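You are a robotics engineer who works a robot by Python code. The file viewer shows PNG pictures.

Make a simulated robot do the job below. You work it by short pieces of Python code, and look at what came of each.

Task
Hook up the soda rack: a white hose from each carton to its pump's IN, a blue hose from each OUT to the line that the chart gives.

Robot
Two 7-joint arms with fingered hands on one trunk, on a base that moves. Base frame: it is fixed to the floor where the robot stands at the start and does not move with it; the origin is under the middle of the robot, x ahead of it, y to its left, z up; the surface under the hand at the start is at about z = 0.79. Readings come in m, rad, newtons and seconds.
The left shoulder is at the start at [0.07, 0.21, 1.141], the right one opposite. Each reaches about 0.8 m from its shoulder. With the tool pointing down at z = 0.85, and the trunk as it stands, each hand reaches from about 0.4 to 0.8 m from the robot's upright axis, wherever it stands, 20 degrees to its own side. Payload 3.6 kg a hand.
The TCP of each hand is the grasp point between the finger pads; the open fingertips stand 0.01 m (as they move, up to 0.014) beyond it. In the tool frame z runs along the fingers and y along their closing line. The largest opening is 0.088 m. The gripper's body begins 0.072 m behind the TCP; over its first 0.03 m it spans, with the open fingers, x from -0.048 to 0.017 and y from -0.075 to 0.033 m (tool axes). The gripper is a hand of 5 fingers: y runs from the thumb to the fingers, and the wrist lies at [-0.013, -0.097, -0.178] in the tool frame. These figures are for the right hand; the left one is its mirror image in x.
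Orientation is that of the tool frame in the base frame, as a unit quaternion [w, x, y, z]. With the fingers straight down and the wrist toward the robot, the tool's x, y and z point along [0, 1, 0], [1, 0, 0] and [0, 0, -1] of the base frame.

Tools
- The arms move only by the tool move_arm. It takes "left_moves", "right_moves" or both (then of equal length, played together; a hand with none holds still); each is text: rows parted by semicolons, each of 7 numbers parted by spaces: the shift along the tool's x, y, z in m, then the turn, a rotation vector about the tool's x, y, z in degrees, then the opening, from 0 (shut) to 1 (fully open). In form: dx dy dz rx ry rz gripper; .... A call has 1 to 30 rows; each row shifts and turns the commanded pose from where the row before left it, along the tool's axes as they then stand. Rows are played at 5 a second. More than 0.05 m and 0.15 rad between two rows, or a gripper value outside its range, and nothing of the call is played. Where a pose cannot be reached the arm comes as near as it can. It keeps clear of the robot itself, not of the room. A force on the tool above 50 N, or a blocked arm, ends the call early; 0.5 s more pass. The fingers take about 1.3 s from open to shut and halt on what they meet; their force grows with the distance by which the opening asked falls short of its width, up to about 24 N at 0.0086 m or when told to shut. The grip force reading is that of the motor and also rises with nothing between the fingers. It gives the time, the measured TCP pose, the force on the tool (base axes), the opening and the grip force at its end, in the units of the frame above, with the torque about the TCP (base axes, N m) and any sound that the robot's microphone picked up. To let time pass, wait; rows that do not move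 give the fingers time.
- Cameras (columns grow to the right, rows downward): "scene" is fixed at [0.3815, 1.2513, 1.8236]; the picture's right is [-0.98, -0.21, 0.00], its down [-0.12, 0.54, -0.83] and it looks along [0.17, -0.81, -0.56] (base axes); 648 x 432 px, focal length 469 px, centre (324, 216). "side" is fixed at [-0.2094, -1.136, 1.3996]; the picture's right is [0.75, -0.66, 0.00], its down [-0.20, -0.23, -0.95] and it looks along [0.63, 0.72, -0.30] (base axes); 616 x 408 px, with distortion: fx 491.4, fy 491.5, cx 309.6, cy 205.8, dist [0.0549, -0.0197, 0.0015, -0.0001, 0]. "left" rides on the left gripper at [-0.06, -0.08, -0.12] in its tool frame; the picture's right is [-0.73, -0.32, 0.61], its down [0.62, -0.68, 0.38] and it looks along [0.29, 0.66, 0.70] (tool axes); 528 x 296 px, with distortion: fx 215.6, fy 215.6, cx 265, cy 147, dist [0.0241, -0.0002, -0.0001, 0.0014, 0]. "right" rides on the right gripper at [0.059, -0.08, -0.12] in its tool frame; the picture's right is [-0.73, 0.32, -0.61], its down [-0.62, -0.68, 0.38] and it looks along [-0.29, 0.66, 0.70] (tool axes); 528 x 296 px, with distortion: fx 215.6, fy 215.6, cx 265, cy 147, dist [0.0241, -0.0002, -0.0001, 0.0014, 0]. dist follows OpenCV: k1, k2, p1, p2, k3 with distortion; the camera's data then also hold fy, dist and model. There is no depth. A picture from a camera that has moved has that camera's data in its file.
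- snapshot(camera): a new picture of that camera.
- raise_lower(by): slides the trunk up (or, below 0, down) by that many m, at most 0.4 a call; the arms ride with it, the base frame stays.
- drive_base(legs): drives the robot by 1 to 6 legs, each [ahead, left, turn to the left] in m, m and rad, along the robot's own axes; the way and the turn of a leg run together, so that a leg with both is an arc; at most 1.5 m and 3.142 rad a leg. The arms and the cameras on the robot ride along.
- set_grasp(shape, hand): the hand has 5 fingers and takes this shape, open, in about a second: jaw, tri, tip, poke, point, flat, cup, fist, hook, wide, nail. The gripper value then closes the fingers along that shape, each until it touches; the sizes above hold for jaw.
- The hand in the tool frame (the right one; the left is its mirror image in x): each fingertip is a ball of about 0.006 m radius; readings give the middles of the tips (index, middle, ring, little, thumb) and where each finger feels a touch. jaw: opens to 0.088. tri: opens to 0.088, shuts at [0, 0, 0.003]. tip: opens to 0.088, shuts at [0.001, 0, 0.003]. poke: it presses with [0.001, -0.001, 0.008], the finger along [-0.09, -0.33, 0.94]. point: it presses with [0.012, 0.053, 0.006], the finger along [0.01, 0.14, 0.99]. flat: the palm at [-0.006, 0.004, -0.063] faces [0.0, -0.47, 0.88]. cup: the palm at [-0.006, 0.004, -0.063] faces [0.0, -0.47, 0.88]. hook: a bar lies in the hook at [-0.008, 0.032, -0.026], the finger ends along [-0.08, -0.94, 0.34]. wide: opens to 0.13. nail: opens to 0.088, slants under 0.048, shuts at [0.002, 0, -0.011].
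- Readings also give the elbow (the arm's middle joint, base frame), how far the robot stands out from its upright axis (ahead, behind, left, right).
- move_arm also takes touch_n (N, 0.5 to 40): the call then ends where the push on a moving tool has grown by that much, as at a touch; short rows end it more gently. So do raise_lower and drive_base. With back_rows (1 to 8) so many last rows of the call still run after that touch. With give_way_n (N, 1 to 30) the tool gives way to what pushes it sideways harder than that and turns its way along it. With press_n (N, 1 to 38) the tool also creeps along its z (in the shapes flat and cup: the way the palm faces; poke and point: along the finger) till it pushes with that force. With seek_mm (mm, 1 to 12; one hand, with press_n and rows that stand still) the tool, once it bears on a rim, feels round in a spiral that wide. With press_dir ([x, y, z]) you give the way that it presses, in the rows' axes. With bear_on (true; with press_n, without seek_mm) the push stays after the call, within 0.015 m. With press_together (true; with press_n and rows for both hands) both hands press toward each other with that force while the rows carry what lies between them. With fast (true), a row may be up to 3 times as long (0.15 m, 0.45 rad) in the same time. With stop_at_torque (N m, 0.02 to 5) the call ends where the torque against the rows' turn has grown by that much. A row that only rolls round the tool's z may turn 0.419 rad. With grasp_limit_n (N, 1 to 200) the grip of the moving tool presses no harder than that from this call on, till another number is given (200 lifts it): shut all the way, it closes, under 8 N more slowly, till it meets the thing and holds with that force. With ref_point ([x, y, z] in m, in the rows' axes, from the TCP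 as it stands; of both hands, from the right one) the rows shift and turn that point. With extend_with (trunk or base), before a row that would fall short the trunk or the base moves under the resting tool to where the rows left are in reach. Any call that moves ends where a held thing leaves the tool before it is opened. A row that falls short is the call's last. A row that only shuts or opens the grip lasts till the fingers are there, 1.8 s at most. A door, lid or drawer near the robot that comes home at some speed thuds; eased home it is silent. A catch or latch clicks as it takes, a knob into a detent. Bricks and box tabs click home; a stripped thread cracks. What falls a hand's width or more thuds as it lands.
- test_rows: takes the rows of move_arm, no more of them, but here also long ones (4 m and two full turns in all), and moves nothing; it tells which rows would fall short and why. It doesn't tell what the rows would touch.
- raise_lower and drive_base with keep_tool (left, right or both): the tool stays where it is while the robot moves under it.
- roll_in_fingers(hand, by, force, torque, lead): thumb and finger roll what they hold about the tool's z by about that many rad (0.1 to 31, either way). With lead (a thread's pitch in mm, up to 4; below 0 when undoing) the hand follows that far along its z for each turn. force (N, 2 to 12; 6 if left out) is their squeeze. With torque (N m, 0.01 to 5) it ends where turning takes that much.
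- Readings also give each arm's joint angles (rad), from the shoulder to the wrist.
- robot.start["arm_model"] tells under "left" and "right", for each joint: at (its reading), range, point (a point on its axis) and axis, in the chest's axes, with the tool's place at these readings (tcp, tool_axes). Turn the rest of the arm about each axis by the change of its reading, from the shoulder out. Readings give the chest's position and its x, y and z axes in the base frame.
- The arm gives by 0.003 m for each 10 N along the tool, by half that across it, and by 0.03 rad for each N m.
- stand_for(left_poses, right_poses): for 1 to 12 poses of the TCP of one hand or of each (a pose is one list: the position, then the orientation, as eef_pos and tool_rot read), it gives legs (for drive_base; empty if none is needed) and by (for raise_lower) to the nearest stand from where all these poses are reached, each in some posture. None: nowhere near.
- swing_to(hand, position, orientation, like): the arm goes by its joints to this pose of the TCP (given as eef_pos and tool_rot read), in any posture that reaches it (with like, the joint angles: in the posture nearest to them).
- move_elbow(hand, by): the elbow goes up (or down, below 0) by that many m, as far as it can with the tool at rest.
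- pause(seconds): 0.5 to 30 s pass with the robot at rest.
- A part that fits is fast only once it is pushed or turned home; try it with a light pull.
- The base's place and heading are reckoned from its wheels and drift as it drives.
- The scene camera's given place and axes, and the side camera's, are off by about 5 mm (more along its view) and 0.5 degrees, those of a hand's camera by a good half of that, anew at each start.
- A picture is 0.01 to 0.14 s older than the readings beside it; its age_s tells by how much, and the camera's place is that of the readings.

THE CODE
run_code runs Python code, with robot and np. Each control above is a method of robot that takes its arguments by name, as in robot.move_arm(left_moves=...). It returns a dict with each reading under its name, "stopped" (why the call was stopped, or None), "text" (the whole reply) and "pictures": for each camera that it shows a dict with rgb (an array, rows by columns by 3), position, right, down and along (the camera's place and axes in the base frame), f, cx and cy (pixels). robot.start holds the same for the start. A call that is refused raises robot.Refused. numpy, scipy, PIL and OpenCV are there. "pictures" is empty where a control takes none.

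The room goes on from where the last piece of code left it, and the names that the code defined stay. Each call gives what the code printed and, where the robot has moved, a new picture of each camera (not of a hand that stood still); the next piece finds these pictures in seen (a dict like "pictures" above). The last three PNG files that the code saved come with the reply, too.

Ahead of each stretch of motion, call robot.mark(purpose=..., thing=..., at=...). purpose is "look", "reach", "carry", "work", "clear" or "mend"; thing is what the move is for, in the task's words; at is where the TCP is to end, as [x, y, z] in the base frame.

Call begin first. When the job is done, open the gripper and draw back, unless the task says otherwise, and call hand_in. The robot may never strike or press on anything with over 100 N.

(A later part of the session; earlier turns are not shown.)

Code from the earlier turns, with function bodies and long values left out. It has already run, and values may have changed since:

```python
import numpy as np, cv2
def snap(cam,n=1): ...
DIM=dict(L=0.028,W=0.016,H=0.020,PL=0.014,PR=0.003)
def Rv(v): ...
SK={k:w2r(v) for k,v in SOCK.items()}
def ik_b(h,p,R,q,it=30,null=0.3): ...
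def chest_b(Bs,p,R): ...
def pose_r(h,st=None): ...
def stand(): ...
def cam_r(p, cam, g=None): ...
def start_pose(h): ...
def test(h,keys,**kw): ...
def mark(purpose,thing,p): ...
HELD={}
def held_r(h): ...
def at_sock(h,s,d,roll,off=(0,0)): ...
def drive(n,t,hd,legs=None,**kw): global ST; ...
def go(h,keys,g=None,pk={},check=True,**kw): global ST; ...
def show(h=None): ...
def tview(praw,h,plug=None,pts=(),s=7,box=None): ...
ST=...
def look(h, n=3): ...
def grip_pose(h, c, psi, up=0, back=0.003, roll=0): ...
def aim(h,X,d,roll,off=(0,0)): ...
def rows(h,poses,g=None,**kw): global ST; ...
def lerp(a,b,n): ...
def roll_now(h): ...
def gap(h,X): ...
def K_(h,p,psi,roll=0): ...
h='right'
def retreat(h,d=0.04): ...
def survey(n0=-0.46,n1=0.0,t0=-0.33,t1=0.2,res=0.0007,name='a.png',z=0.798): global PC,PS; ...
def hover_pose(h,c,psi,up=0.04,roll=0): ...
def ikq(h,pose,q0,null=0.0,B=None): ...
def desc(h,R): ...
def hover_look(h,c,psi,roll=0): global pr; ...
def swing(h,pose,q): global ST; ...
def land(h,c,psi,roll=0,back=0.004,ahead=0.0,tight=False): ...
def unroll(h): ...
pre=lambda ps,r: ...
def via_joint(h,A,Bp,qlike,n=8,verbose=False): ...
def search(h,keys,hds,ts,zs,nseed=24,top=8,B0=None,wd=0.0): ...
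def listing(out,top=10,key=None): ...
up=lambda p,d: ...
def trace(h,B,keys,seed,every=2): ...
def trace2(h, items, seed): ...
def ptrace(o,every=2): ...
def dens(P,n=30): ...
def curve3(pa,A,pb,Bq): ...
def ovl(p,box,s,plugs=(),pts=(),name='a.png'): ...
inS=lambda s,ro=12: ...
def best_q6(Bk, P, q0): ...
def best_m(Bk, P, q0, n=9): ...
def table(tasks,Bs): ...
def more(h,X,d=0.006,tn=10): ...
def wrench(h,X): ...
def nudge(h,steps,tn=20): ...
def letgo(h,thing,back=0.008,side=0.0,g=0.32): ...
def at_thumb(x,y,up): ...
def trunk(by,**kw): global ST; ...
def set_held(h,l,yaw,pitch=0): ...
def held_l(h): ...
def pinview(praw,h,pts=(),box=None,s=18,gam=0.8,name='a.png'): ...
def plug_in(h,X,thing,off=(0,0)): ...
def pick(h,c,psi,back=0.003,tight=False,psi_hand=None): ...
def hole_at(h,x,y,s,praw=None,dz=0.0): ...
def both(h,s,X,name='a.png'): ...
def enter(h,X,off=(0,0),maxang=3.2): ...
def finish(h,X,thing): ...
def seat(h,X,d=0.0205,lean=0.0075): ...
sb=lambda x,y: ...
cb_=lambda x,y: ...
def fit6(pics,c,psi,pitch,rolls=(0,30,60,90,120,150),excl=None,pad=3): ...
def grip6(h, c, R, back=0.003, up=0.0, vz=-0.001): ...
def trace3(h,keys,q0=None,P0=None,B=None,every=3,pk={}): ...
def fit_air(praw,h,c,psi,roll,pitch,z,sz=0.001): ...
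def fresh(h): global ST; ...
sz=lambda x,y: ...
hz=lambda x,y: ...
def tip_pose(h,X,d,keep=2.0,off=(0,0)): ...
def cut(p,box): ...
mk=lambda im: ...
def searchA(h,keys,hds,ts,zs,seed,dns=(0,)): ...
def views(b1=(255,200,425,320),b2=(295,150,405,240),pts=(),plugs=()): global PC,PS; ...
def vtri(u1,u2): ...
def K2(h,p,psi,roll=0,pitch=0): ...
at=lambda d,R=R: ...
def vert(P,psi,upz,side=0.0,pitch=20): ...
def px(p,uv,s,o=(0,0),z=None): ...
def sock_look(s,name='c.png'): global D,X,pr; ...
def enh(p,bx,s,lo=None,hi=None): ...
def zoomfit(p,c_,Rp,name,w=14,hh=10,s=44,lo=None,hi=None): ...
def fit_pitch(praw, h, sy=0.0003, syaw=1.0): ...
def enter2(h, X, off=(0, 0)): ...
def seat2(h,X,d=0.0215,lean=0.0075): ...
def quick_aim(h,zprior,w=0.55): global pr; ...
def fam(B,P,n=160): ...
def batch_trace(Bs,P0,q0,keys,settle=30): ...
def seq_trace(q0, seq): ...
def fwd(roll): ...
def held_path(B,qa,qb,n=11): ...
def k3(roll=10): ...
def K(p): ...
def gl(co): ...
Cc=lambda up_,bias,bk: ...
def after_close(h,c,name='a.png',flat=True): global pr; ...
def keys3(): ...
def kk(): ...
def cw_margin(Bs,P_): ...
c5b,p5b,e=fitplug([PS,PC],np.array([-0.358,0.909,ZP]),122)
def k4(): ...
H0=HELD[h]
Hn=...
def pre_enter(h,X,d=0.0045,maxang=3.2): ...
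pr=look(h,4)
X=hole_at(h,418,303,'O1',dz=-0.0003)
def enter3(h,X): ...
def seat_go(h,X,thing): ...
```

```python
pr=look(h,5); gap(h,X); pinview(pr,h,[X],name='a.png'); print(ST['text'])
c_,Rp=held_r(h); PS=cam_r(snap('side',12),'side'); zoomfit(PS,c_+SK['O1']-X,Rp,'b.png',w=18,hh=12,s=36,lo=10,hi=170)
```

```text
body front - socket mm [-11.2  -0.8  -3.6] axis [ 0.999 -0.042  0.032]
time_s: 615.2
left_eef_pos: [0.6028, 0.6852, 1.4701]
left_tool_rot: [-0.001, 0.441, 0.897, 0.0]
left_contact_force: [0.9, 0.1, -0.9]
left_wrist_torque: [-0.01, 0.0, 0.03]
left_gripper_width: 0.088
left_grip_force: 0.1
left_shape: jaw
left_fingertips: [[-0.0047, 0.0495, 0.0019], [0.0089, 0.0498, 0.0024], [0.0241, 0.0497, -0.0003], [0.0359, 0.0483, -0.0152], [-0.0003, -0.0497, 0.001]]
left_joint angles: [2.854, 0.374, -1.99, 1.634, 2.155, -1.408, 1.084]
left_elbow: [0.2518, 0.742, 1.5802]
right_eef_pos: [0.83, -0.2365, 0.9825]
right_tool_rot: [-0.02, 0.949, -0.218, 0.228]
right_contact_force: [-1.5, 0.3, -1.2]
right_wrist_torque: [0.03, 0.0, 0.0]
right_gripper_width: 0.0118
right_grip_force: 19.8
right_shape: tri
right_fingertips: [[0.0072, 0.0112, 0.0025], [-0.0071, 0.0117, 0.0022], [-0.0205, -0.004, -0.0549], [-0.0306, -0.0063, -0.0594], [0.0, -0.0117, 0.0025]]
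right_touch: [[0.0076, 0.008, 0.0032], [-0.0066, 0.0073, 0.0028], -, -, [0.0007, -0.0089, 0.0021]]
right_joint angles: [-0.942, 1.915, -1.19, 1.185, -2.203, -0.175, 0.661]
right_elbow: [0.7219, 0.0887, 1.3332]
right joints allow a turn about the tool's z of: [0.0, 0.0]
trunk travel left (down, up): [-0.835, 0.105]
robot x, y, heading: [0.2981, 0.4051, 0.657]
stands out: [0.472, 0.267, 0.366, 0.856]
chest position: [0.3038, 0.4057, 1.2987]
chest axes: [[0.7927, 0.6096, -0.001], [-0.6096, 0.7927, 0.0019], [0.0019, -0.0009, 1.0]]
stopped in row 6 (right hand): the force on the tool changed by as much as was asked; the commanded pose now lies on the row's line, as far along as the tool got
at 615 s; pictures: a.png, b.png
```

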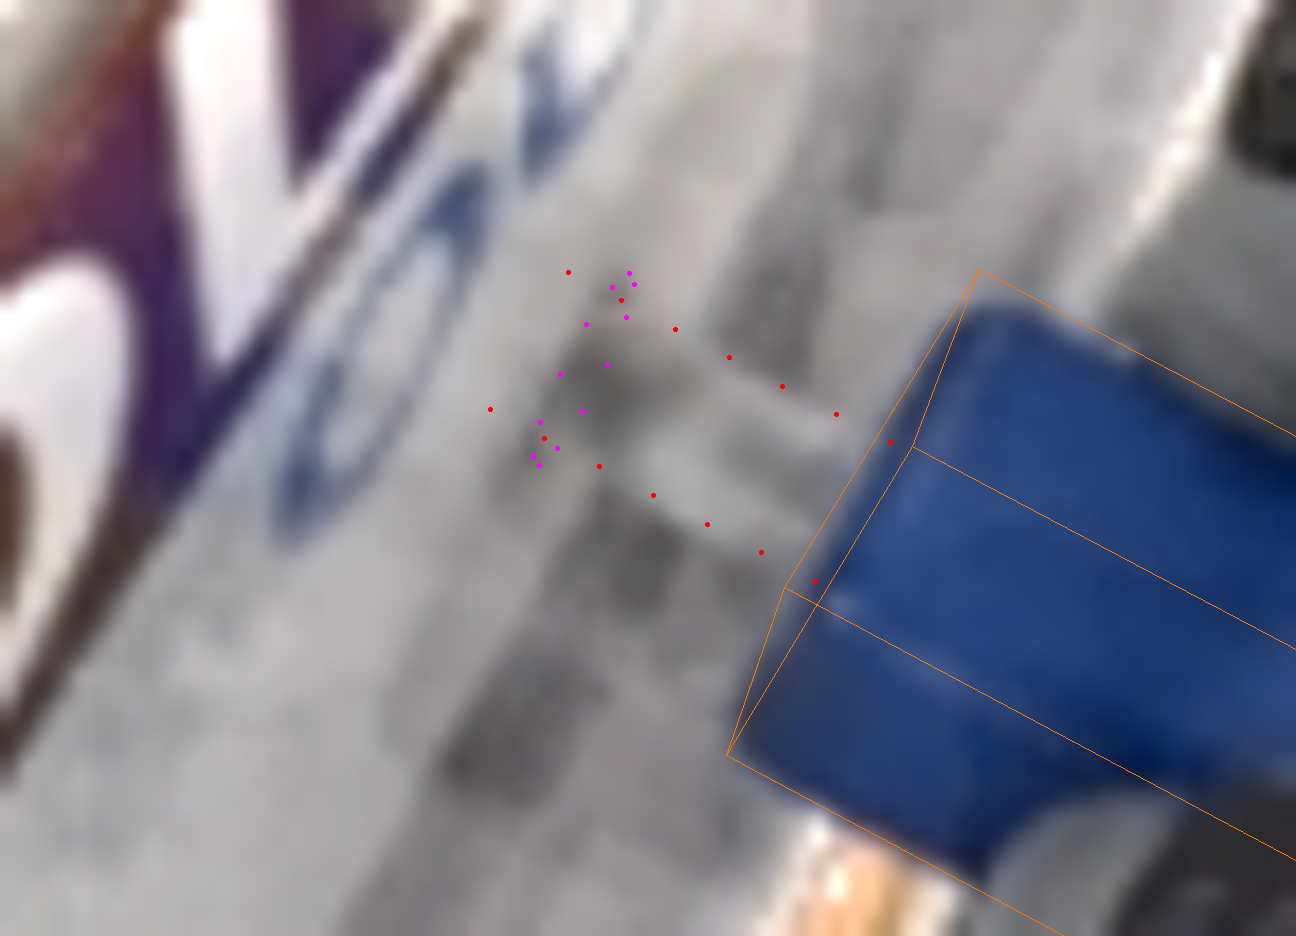

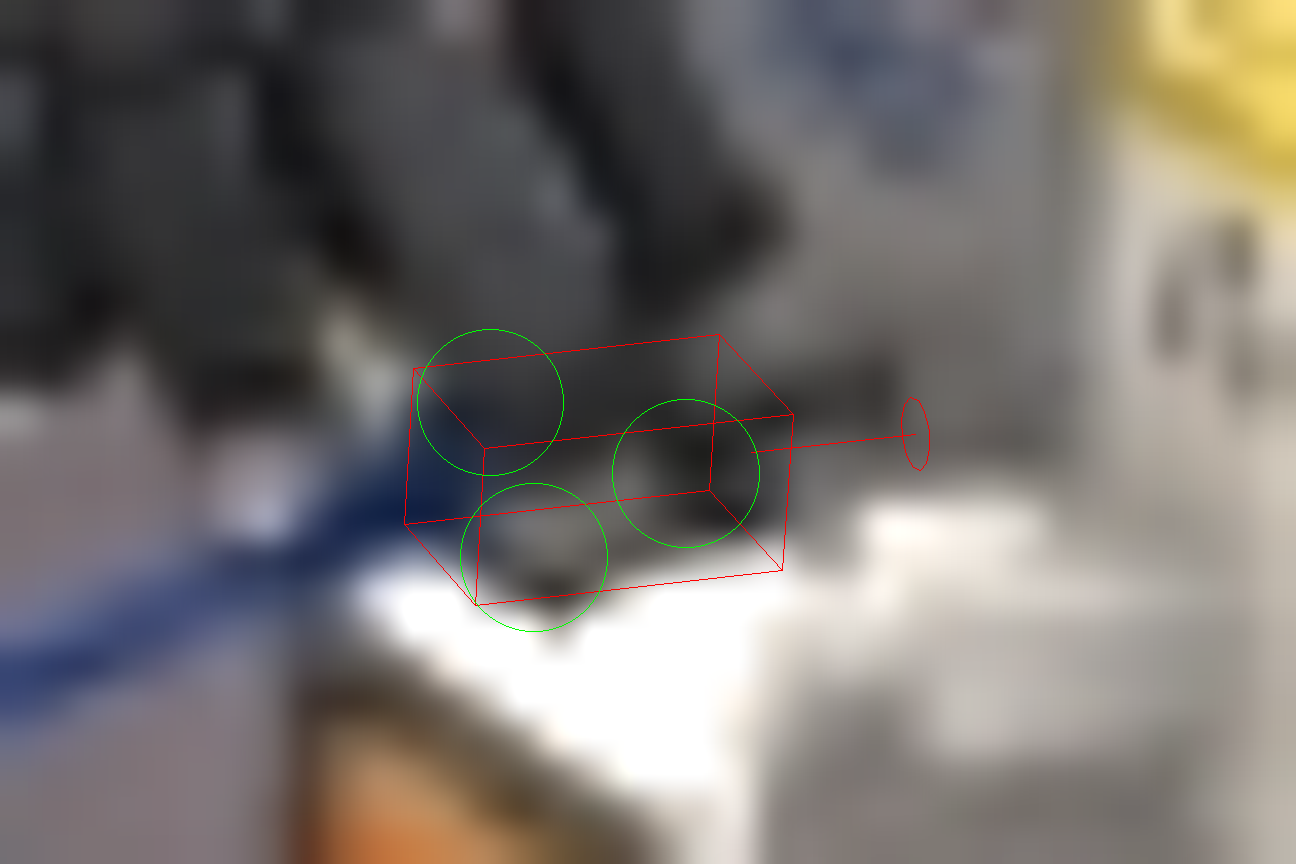

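```python
nudge(h,[(0.3,0.4,1.5),(0.7,0.3,1.3),(1.2,0.2,0.3),(1.5,0,0)],tn=8); gap(h,X); wrench(h,X)
pq=snap(h,3); pinview(pq,h,[X],name='a.png')
```

```text
right p [-0.0156  0.1993  0.9875] F [-3.7 -0.9 -3.8] w 0.0118 gf 19.7 q [-0.97  1.92 -1.18  1.18 -2.2  -0.2   0.68] t 616.5
   tips [[7.2, 11.2, 2.5], [0.0, -11.7, 2.5]] touch [[6.9, 8.0, 3.2], [-7.5, 7.6, 1.6], [0.0, -9.0, 1.8]]
body front - socket mm [-10.3  -0.4   1.1] axis [ 0.999 -0.041  0.028]
   F [-3.7 -0.9 -3.8] M about pin [-0.001 -0.033 -0.023] False
at 616 s; pictures: scene, right, side, a.png
```

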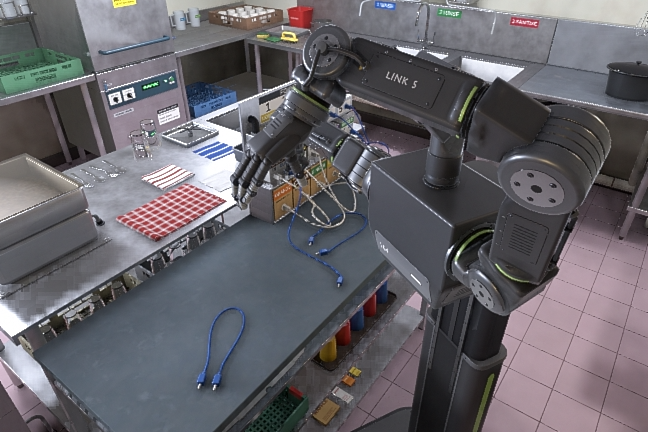

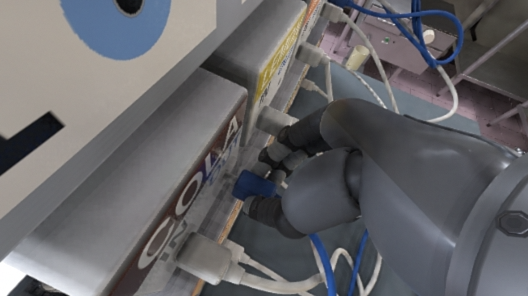

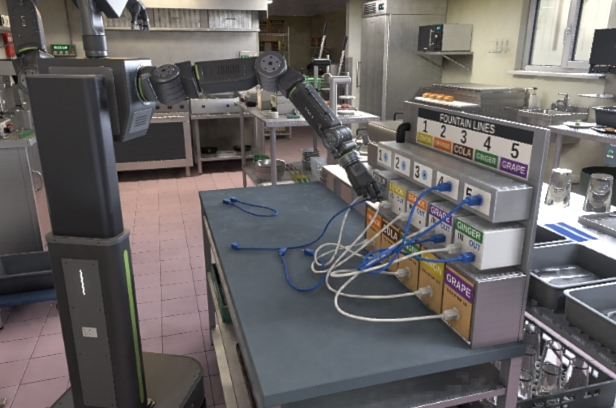

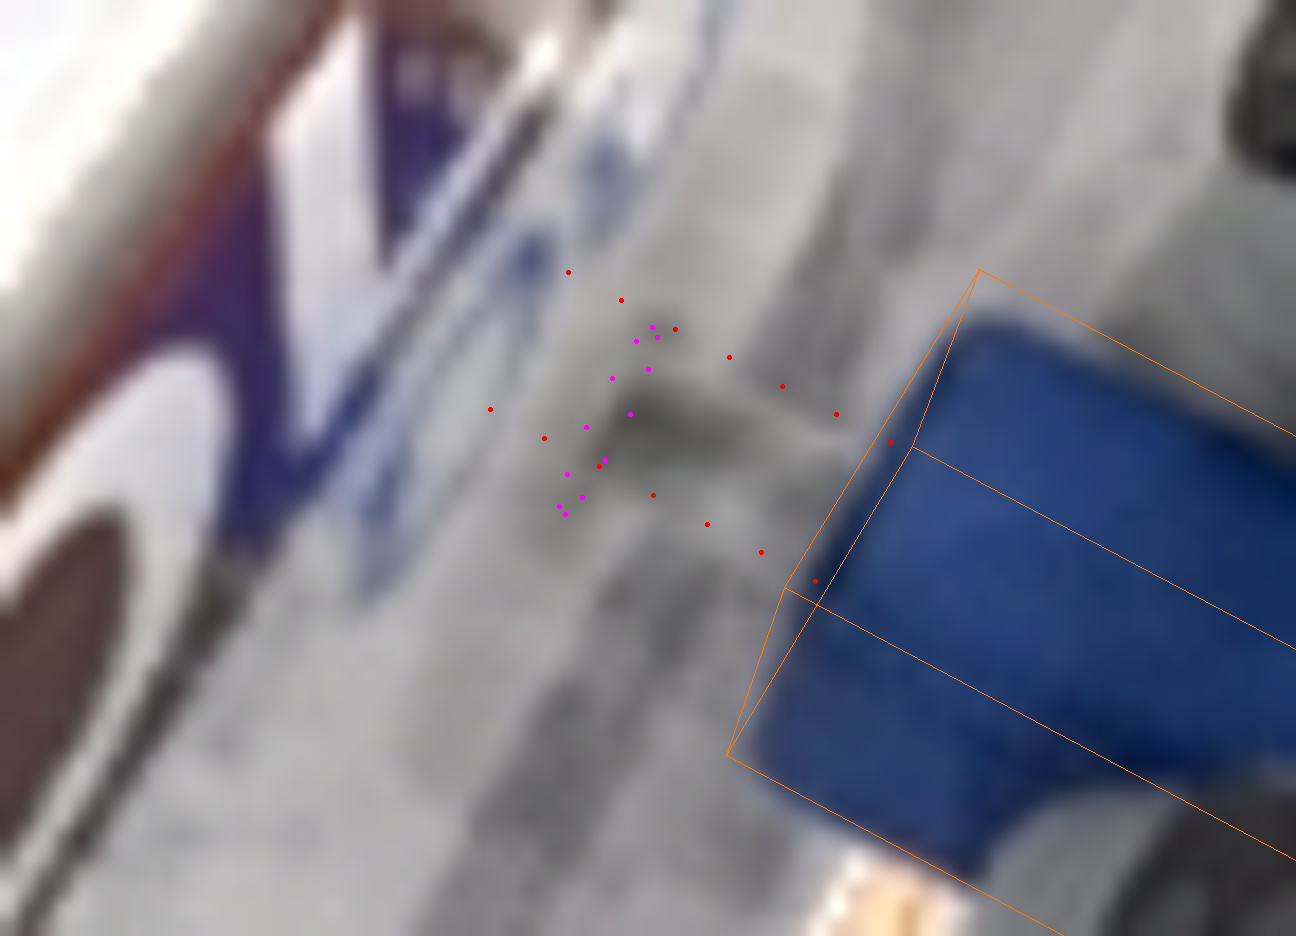

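```python
H1=HELD[h]; Hn,x=fit_pitch(pq,h,sy=0.0005,syaw=2.0); print(x.round(4))
tview(pq,h,Hn,s=9).save('a.png')
HELD[h]=Hn; gap(h,X); c_,Rp=held_r(h); HELD[h]=H1
PS=cam_r(snap('side',12),'side'); zoomfit(PS,c_+SK['O1']-X,Rp,'b.png',w=18,hh=12,s=36,lo=10,hi=170)
```

```text
pitch/yaw change [12.8 -1.6] shift [-0.7 -0.6] tip [29.7 -3.  -6.9]
[12.8251 -1.5536 -0.0007 -0.0006  0.2431]
body front - socket mm [-11.4  -0.9  -2.7] axis [ 0.98  -0.036 -0.196]
at 616 s; pictures: a.png, b.png
```

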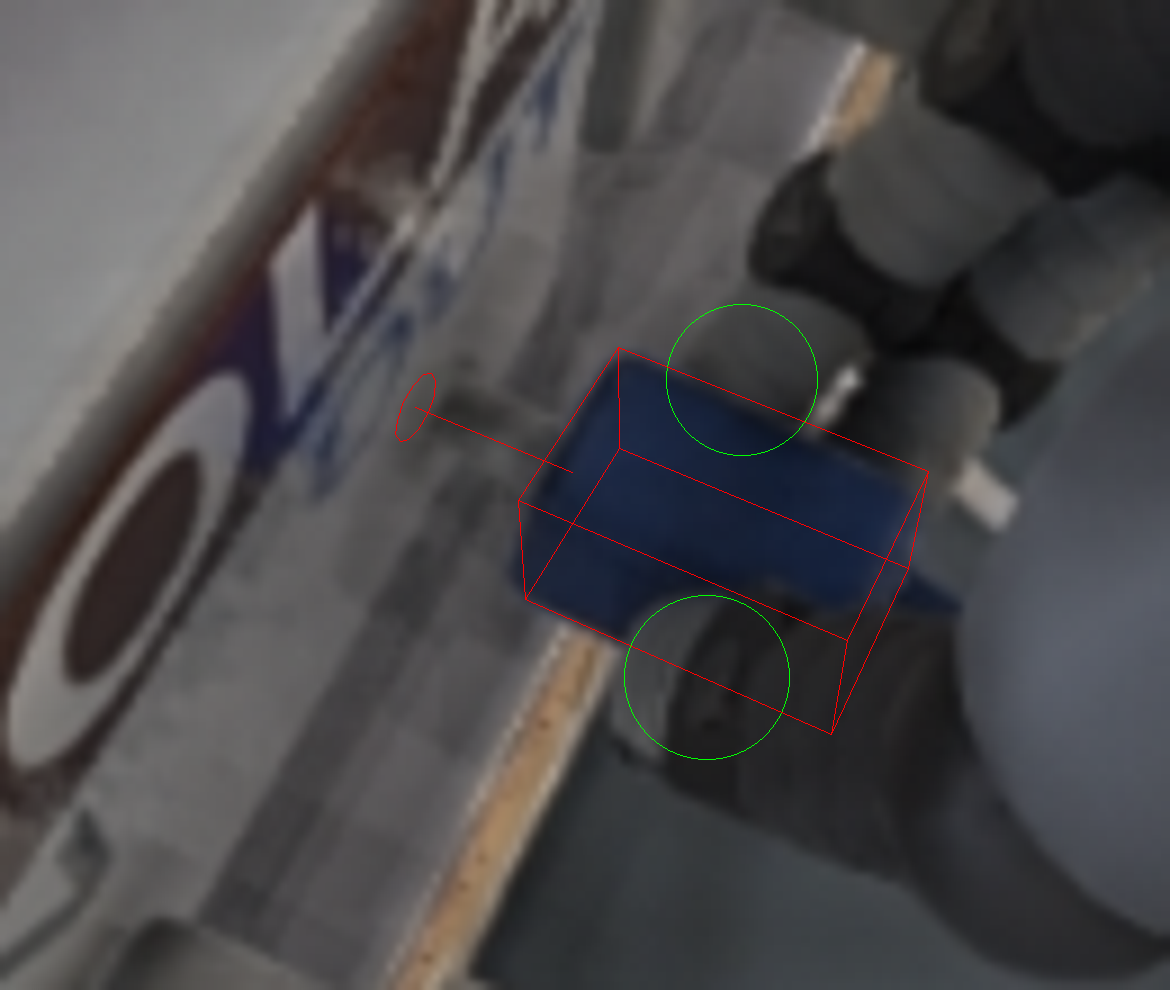

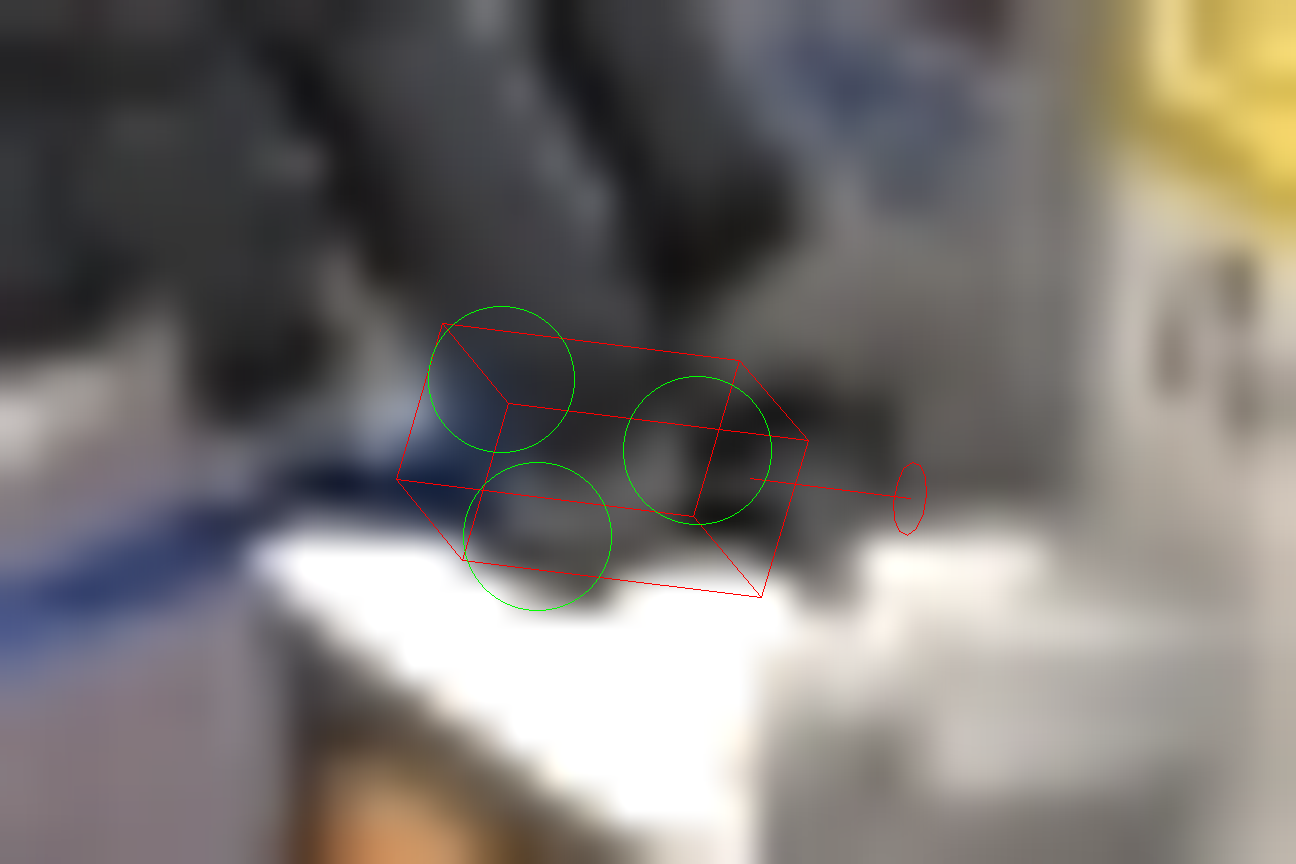

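```python
def seat3(h,X,d=0.0205,lean=0.0075,dz=0.0,dy=0.0):
    a=start_pose(h)
    ps=[(a[0]+[d*u,lean*max(0,(u-0.3)/0.7)+dy*min(1,4*u),dz*min(1,4*u)],a[1]) for u in np.linspace(0,1,9)[1:]]
    rows(h,ps,touch_n=22,grasp_limit_n=200); gap(h,X); wrench(h,X); return 'snap' in ST['text']
ok=seat3(h,X,d=0.019,lean=0.006,dz=-0.0012); print(ok)
if ok: finish(h,X,'blue hose at the OUT of the COLA pump')
```

```text
right p [-0.0025  0.2007  0.9888] F [-16.9  -8.2   1. ] w 0.0104 gf 24.3 q [-1.1   1.91 -1.09  1.08 -2.39 -0.25  0.92] t 618.6
   tips [[6.8, 11.7, 2.5], [-1.7, -10.5, 2.2]] touch [[7.4, 10.1, 2.7], [-6.1, 8.7, 2.8], [-2.2, -8.1, 2.4]]
  EXTRA: ['heard: snap']
body front - socket mm [2.8 1.  2.4] axis [ 0.998 -0.049  0.026]
   F [-16.9  -8.2   1. ] M about pin [0.059 0.041 0.   ] True
True
right p [-0.0035  0.1996  0.987 ] F [-0.5 -0.1  0.3] w 0.0286 gf 0.1 q [-1.01  1.9  -1.14  1.11 -2.36 -0.22  0.85] t 620.4
at 620 s; pictures: scene, right, side
```

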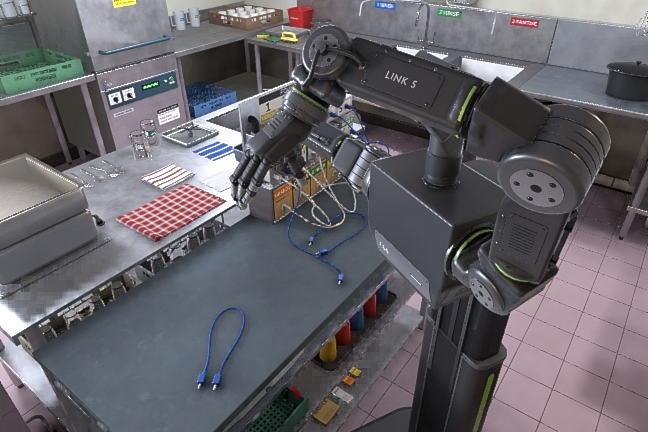

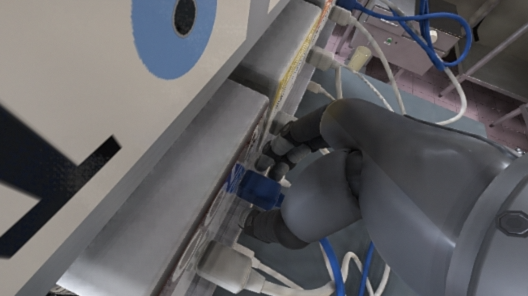

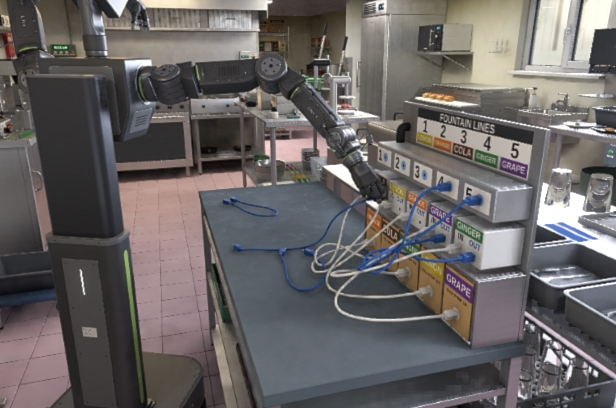

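```python
views((222,190,382,310),(270,185,390,295))
survey(-0.47,0.0,0.0,0.6,0.00065,'c.png')
```

```text
scales (222, 190) 9 (270, 185) 11
at 620 s; pictures: a.png, b.png, c.png
```

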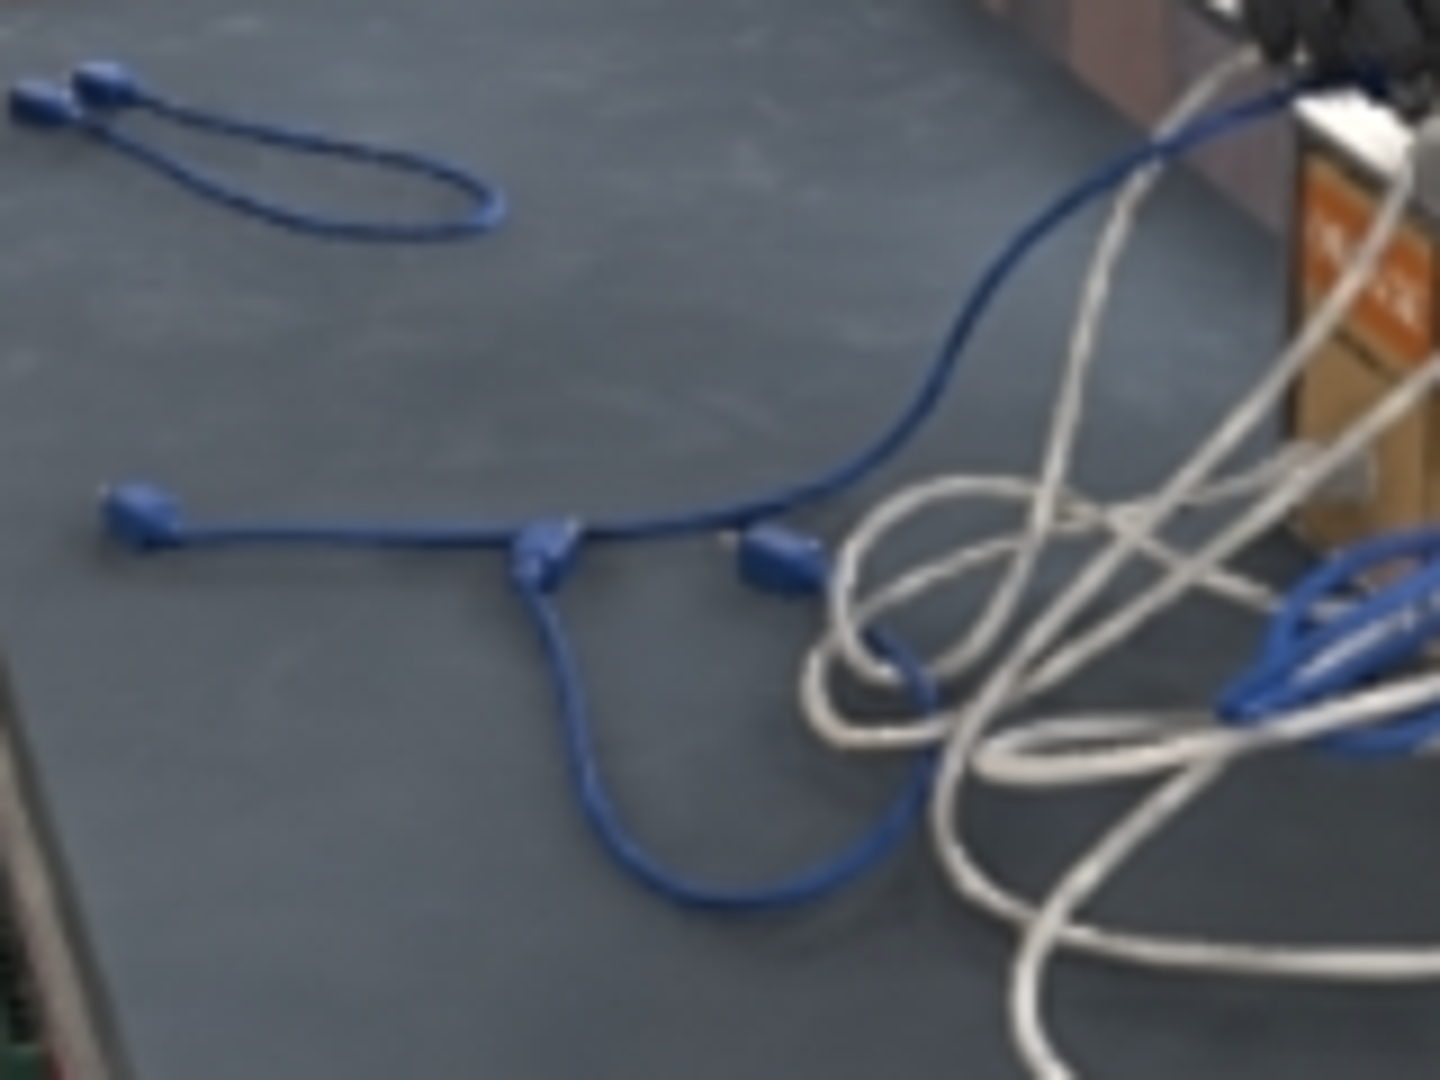

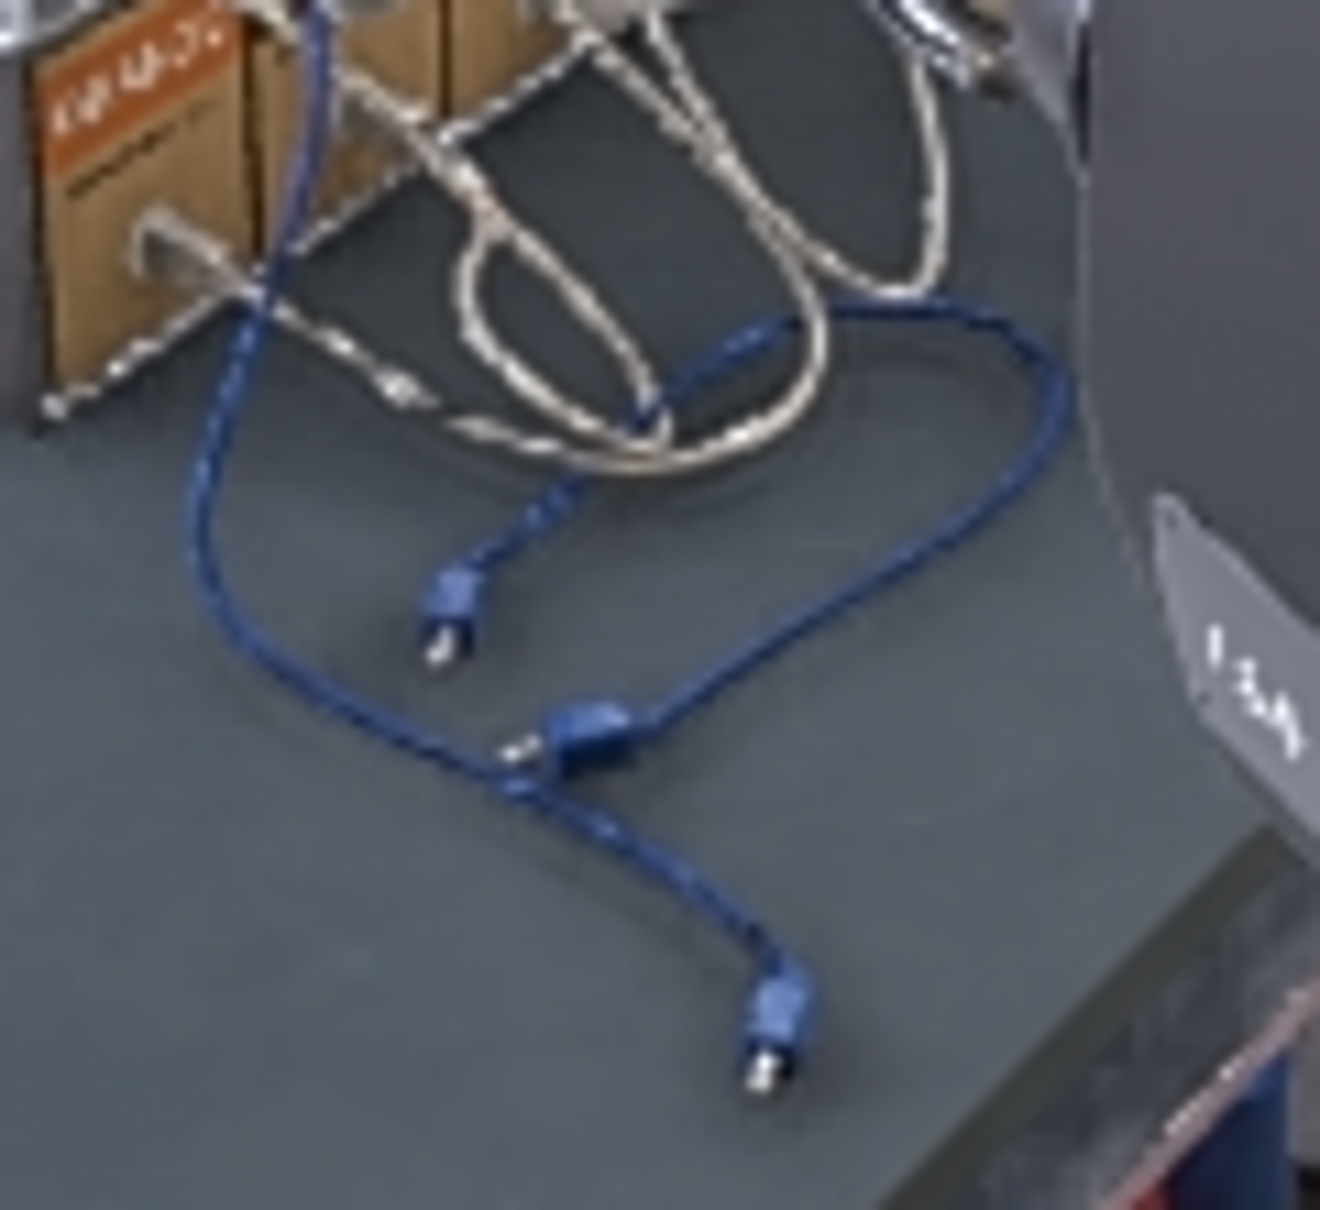

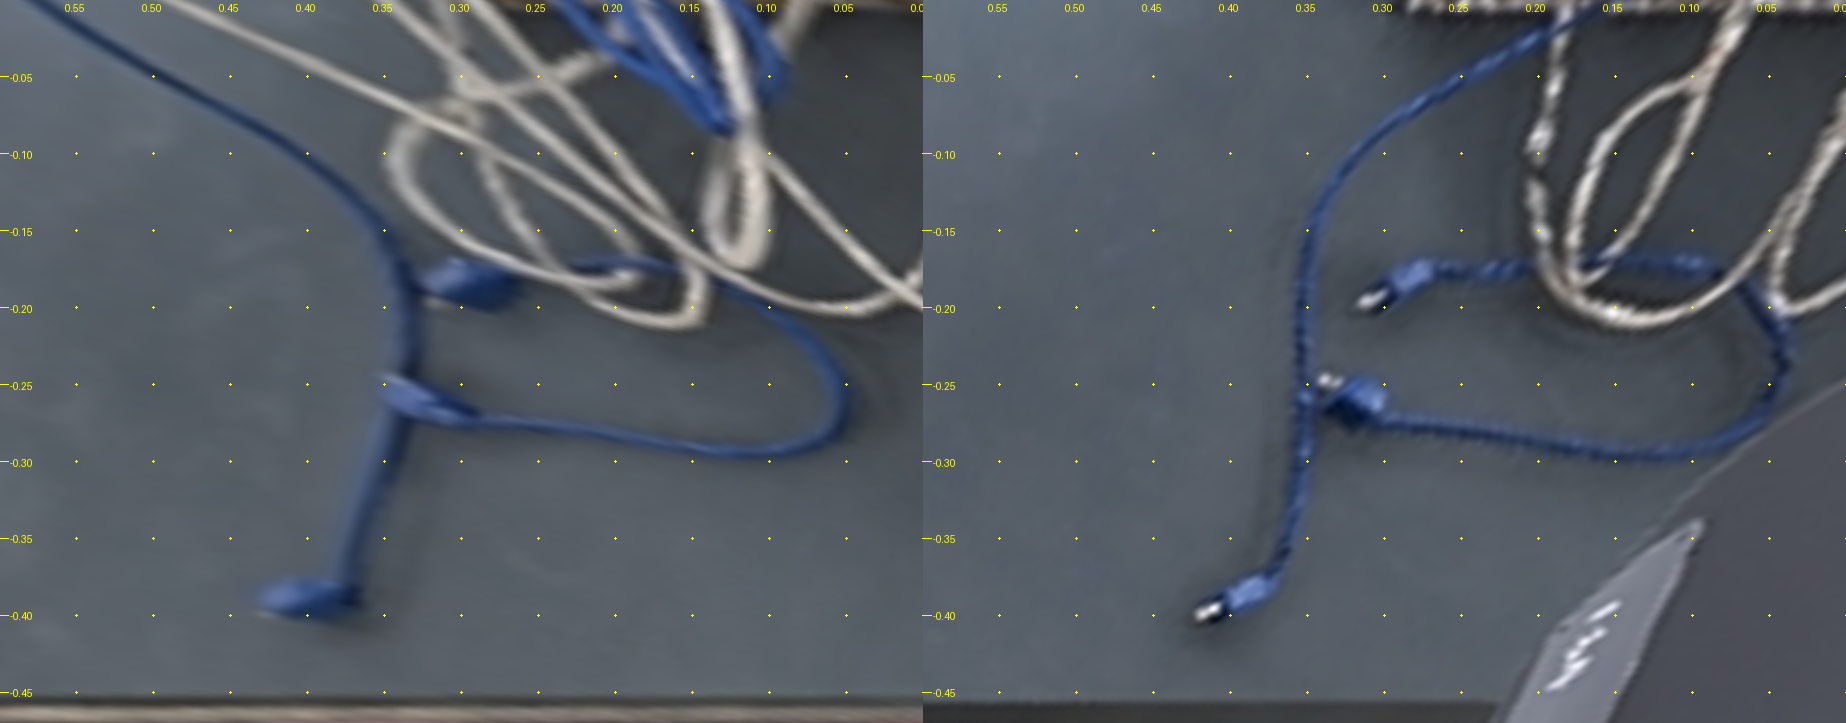

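```python
k1=[retreat(h,0.035),K_(h,[-0.11,0.25,1.06],335,0)]
q_=trace3(h,k1,every=1); print(test(h,k1))
S5=np.array([-0.775,0.82,1.1,1.3]); Hv=hover_pose(h,c5b,p5b,0.045)
qh,m=ikq(h,Hv,[0.13,1.46,-1.44,2.12,2.44,0.81,-0.36],null=0.15,B=S5); print(qh.round(2),m)
cs,yw,pt_,rl=held_path(S5,q_,qh,13); print('n',cs[:,0].round(2),'\nt',cs[:,1].round(2),'\nz',cs[:,2].round(2),'\nyaw',yw.round(0),'pitch',pt_.round(0))
```

```text
0.2 [-0.01  0.2   1.  ] [-0.95  1.94 -1.2   1.16 -2.38 -0.21  0.87]
   0.29 [-0.04  0.2   1.02] [-0.87  2.04 -1.3   1.33 -2.34 -0.18  0.86]
   0.17 [-0.06  0.22  1.03] [-0.98  2.16 -1.28  1.47 -2.32 -0.19  1.  ]
   0.05 [-0.08  0.23  1.05] [-1.1   2.28 -1.26  1.58 -2.35 -0.24  1.19]
   -0.07 [-0.1   0.24  1.06] [-1.15  2.38 -1.26  1.66 -2.46 -0.3   1.43]
   -0.09 [-0.11  0.25  1.06] [-1.15  2.43 -1.26  1.7  -2.56 -0.32  1.58]
  min margin -0.09 min |q6| 0.18 6 rows
every row is in reach
[ 0.06  1.47 -1.45  2.16  2.36  0.88 -0.32] 0.35570282785367047
n [-0.11 -0.11 -0.12 -0.16 -0.23 -0.3  -0.36 -0.41 -0.43 -0.43 -0.41 -0.39 -0.37] 
t [0.52 0.51 0.48 0.46 0.45 0.47 0.52 0.59 0.68 0.77 0.83 0.88 0.9 ] 
z [1.06 1.05 1.04 1.02 0.99 0.96 0.92 0.89 0.87 0.87 0.86 0.86 0.84] 
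yaw [ -28.  -41.  -58.  -77.  -97. -116. -135. -154. -172.  169.  151.  134.  118.] pitch [ 2. 10. 15. 17. 14. 10.  5.  2.  1.  2.  3.  4.  2.]
at 620 s; pictures: scene, side
```

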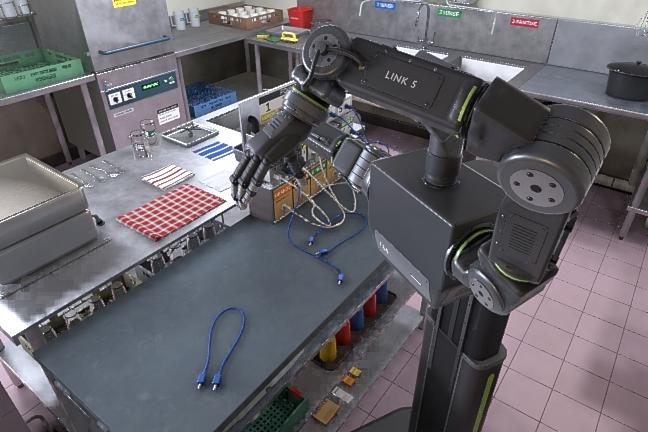

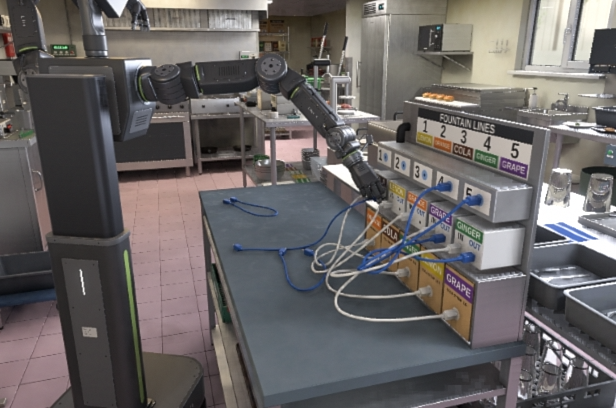

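```python
k1=[retreat(h,0.035),K_(h,[-0.085,0.215,1.04],355,0)]
mark('clear','blue hose at the OUT of the COLA pump',k1[-1][0])
if go(h,k1,g=0.3):
    mark('reach','blue hose for the LEMON pump',grip_pose(h,c5b,p5b)[0])
    drive(-0.775,0.82,1.1); show(h)
    q1=np.array(ST['right_joint angles']); B=stand(); set_held(h,[3,0.5,-1],0,0)
    qh,m=ikq(h,Hv,qh,null=0.15); print(qh.round(2),m)
    cs,yw,pt_,rl=held_path(B,q1,qh,13); print('n',cs[:,0].round(2),'\nt',cs[:,1].round(2),'\nz',cs[:,2].round(2),'\nyaw',yw.round(0),'pitch',pt_.round(0))
    if cs[:,2].min()>0.83 and not np.any((cs[:,1]<0.42)&(cs[:,2]<0.98)) and cs[:,0].max()<-0.04:
        swing(h,Hv,qh); c,psi=hover_look(h,c5b,p5b); c,psi=hover_look(h,c,psi)
```

```text
go 4 rows; off mm [0.4 0.1 2.1] deg [-0.16 -0.16  0.2 ]
right p [-0.0858  0.2152  1.0448] F [-0.9  0.1  0.5] w 0.0286 gf 0.1 q [-0.67  2.2  -1.39  1.67 -2.23  0.09  0.66] t 621.8
drove [[0.24, 0.124, 0.001]] stand [-0.767  0.827  1.091  1.3  ] None
right p [-0.0849  0.4872  1.0442] F [ 0.4 -0.  -0.5] w 0.0286 gf 0.1 q [-0.68  2.2  -1.38  1.67 -2.22  0.09  0.66] t 624.5
[ 0.03  1.46 -1.44  2.17  2.34  0.9  -0.33] 0.34332083852436757
n [-0.08 -0.12 -0.17 -0.23 -0.29 -0.35 -0.39 -0.42 -0.42 -0.41 -0.39 -0.38 -0.37] 
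t [0.49 0.47 0.46 0.47 0.5  0.55 0.62 0.7  0.77 0.83 0.87 0.89 0.9 ] 
z [1.05 1.02 0.99 0.95 0.92 0.9  0.88 0.87 0.87 0.87 0.87 0.86 0.84] 
yaw [  -5.  -24.  -43.  -64.  -84. -104. -125. -146. -166.  174.  155.  137.  122.] pitch [  0.   6.   7.   4.  -1.  -6. -10. -11. -10.  -6.  -3.   0.   0.]
swing off mm [-0.8 -0.   0.2] [-0.   0.3 -0.1]
right p [-0.3725  0.8956  0.8461] F [ 0.1 -0.6  0.3] w 0.0286 gf 0.1 q [-0.01  1.48 -1.4   2.19  2.34  0.91 -0.33] t 629.3
table fit shift mm [ 5.6  3.8 -0.2] psi 121.5 e 22.7
[-0.3523  0.9129  0.798 ] 121.5 [ 18.5  19.2 -20. ]
table fit shift mm [0. 0. 0.] psi 121.5 e 21.9
[-0.3523  0.9129  0.798 ] 121.5 [ 18.5  19.2 -20. ]
at 629 s; pictures: scene, right, left, side, a.png
```

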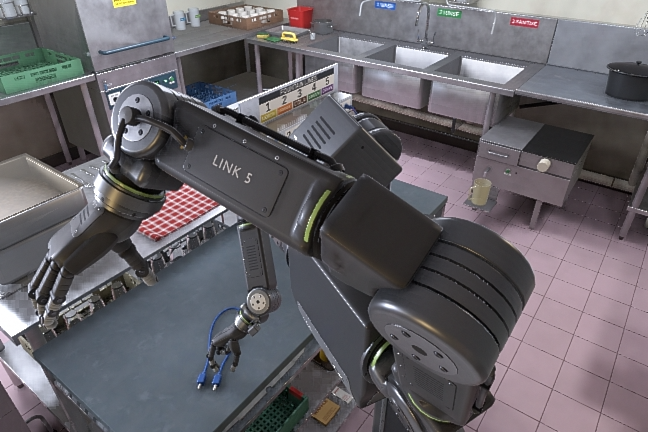

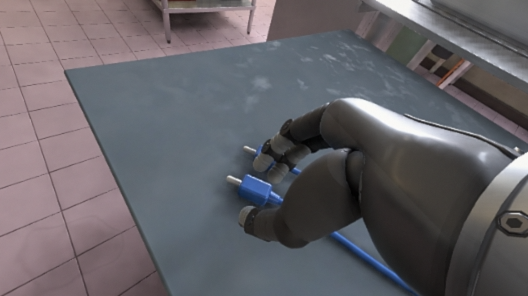

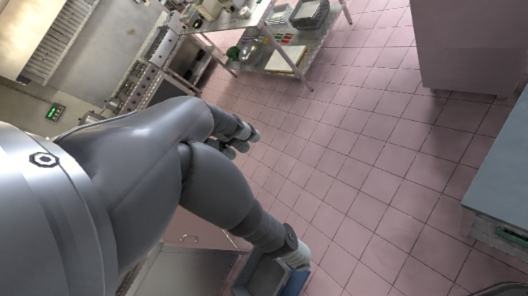

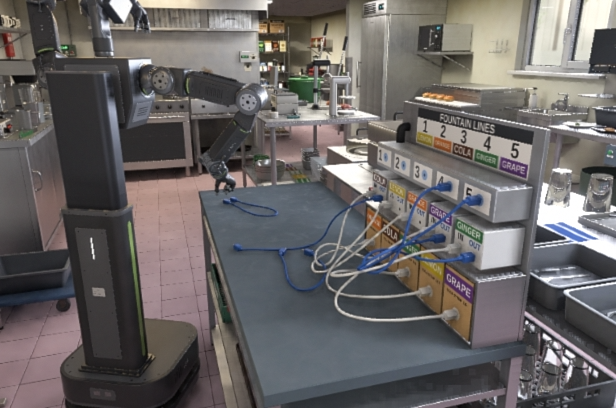

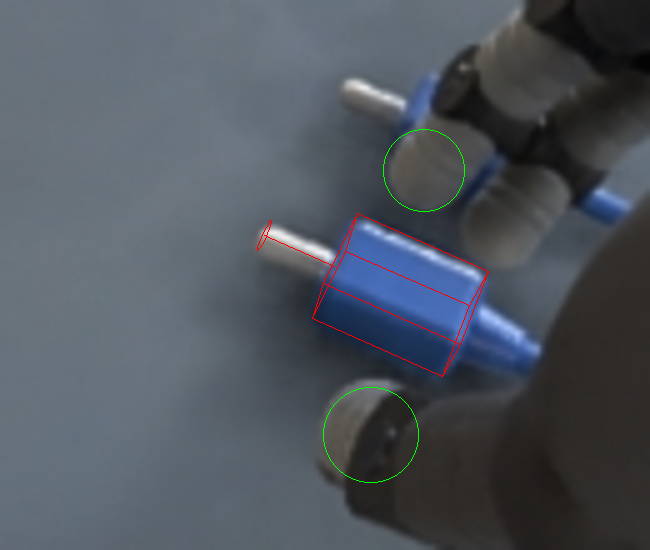

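```python
r=pick(h,c,psi,tight=True); print(r)
for s_,ro in [('O2',5),('L1',10)]:
  for tb in [0.25,0.3,0.35,0.4]:
    out=[]
    for hd in [0.9,1.1]:
        Bs=np.array([[-0.77,tb,hd,1.3]]); pc,Rc_=chest_b(Bs,*at_sock(h,s_,0,ro)); q,m,_=ik_b(h,pc,Rc_,np.array([[-0.6,2.05,-0.5,1.5,-1.7,0.8,0.0]]),it=30,null=0.15); out.append((hd,m[0].round(2),q[0].round(2).tolist()))
    print(s_,tb,out)
```

```text
right p [-0.3522  0.908   0.8105] F [-0.5  0.5 -0.1] w 0.0284 gf 0.2 q [ 0.02  1.38 -1.37  2.03  2.35  0.83 -0.31] t 632.1
  EXTRA: ["stopped in row 11 (right hand): the force on the tool changed by as much as was asked; the commanded pose now lies on the row's line, as far along as the tool got"]
   tips z [0.0204 0.014  0.0168]
table fit shift mm [-0.8  0.7  0. ] psi 121.7 e 19.9
[-0.3531  0.9136  0.798 ] 121.7 [ 18.5  19.2 -20. ]
plug in grip axes [ 0.004  -0.0014 -0.0086]
NOT CLOSED
False
O2 0.25 [(0.9, np.float64(0.33), [-0.83, 1.98, -0.15, 1.39, -1.79, 0.94, -0.21]), (1.1, np.float64(0.62), [-0.37, 1.95, -0.84, 1.44, -1.73, 0.75, -0.17])]
O2 0.3 [(0.9, np.float64(0.51), [-0.64, 1.9, -0.34, 1.38, -1.84, 0.89, -0.28]), (1.1, np.float64(0.62), [-0.31, 1.95, -1.02, 1.4, -1.68, 0.62, -0.23])]
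O2 0.35 [(0.9, np.float64(0.63), [-0.49, 1.88, -0.56, 1.33, -1.81, 0.79, -0.35]), (1.1, np.float64(0.64), [-0.26, 1.92, -1.18, 1.33, -1.59, 0.49, -0.33])]
O2 0.4 [(0.9, np.float64(0.71), [-0.39, 1.86, -0.75, 1.25, -1.74, 0.67, -0.46]), (1.1, np.float64(0.69), [-0.22, 1.88, -1.35, 1.22, -1.41, 0.37, -0.52])]
L1 0.25 [(0.9, np.float64(0.3), [-0.74, 2.26, -0.03, 1.36, -1.43, 1.1, -0.34]), (1.1, np.float64(0.39), [-0.36, 2.17, -0.54, 1.47, -1.43, 1.0, -0.34])]
L1 0.3 [(0.9, np.float64(0.36), [-0.6, 2.2, -0.19, 1.41, -1.48, 1.05, -0.38]), (1.1, np.float64(0.4), [-0.21, 2.16, -0.74, 1.5, -1.45, 0.93, -0.39])]
L1 0.35 [(0.9, np.float64(0.41), [-0.46, 2.15, -0.36, 1.44, -1.51, 0.99, -0.43]), (1.1, np.float64(0.4), [-0.1, 2.17, -0.92, 1.5, -1.44, 0.84, -0.47])]
L1 0.4 [(0.9, np.float64(0.44), [-0.32, 2.12, -0.54, 1.43, -1.51, 0.92, -0.51]), (1.1, np.float64(0.39), [-0.03, 2.17, -1.09, 1.46, -1.38, 0.73, -0.57])]
at 632 s; pictures: scene, right, side, a.png, b.png
```

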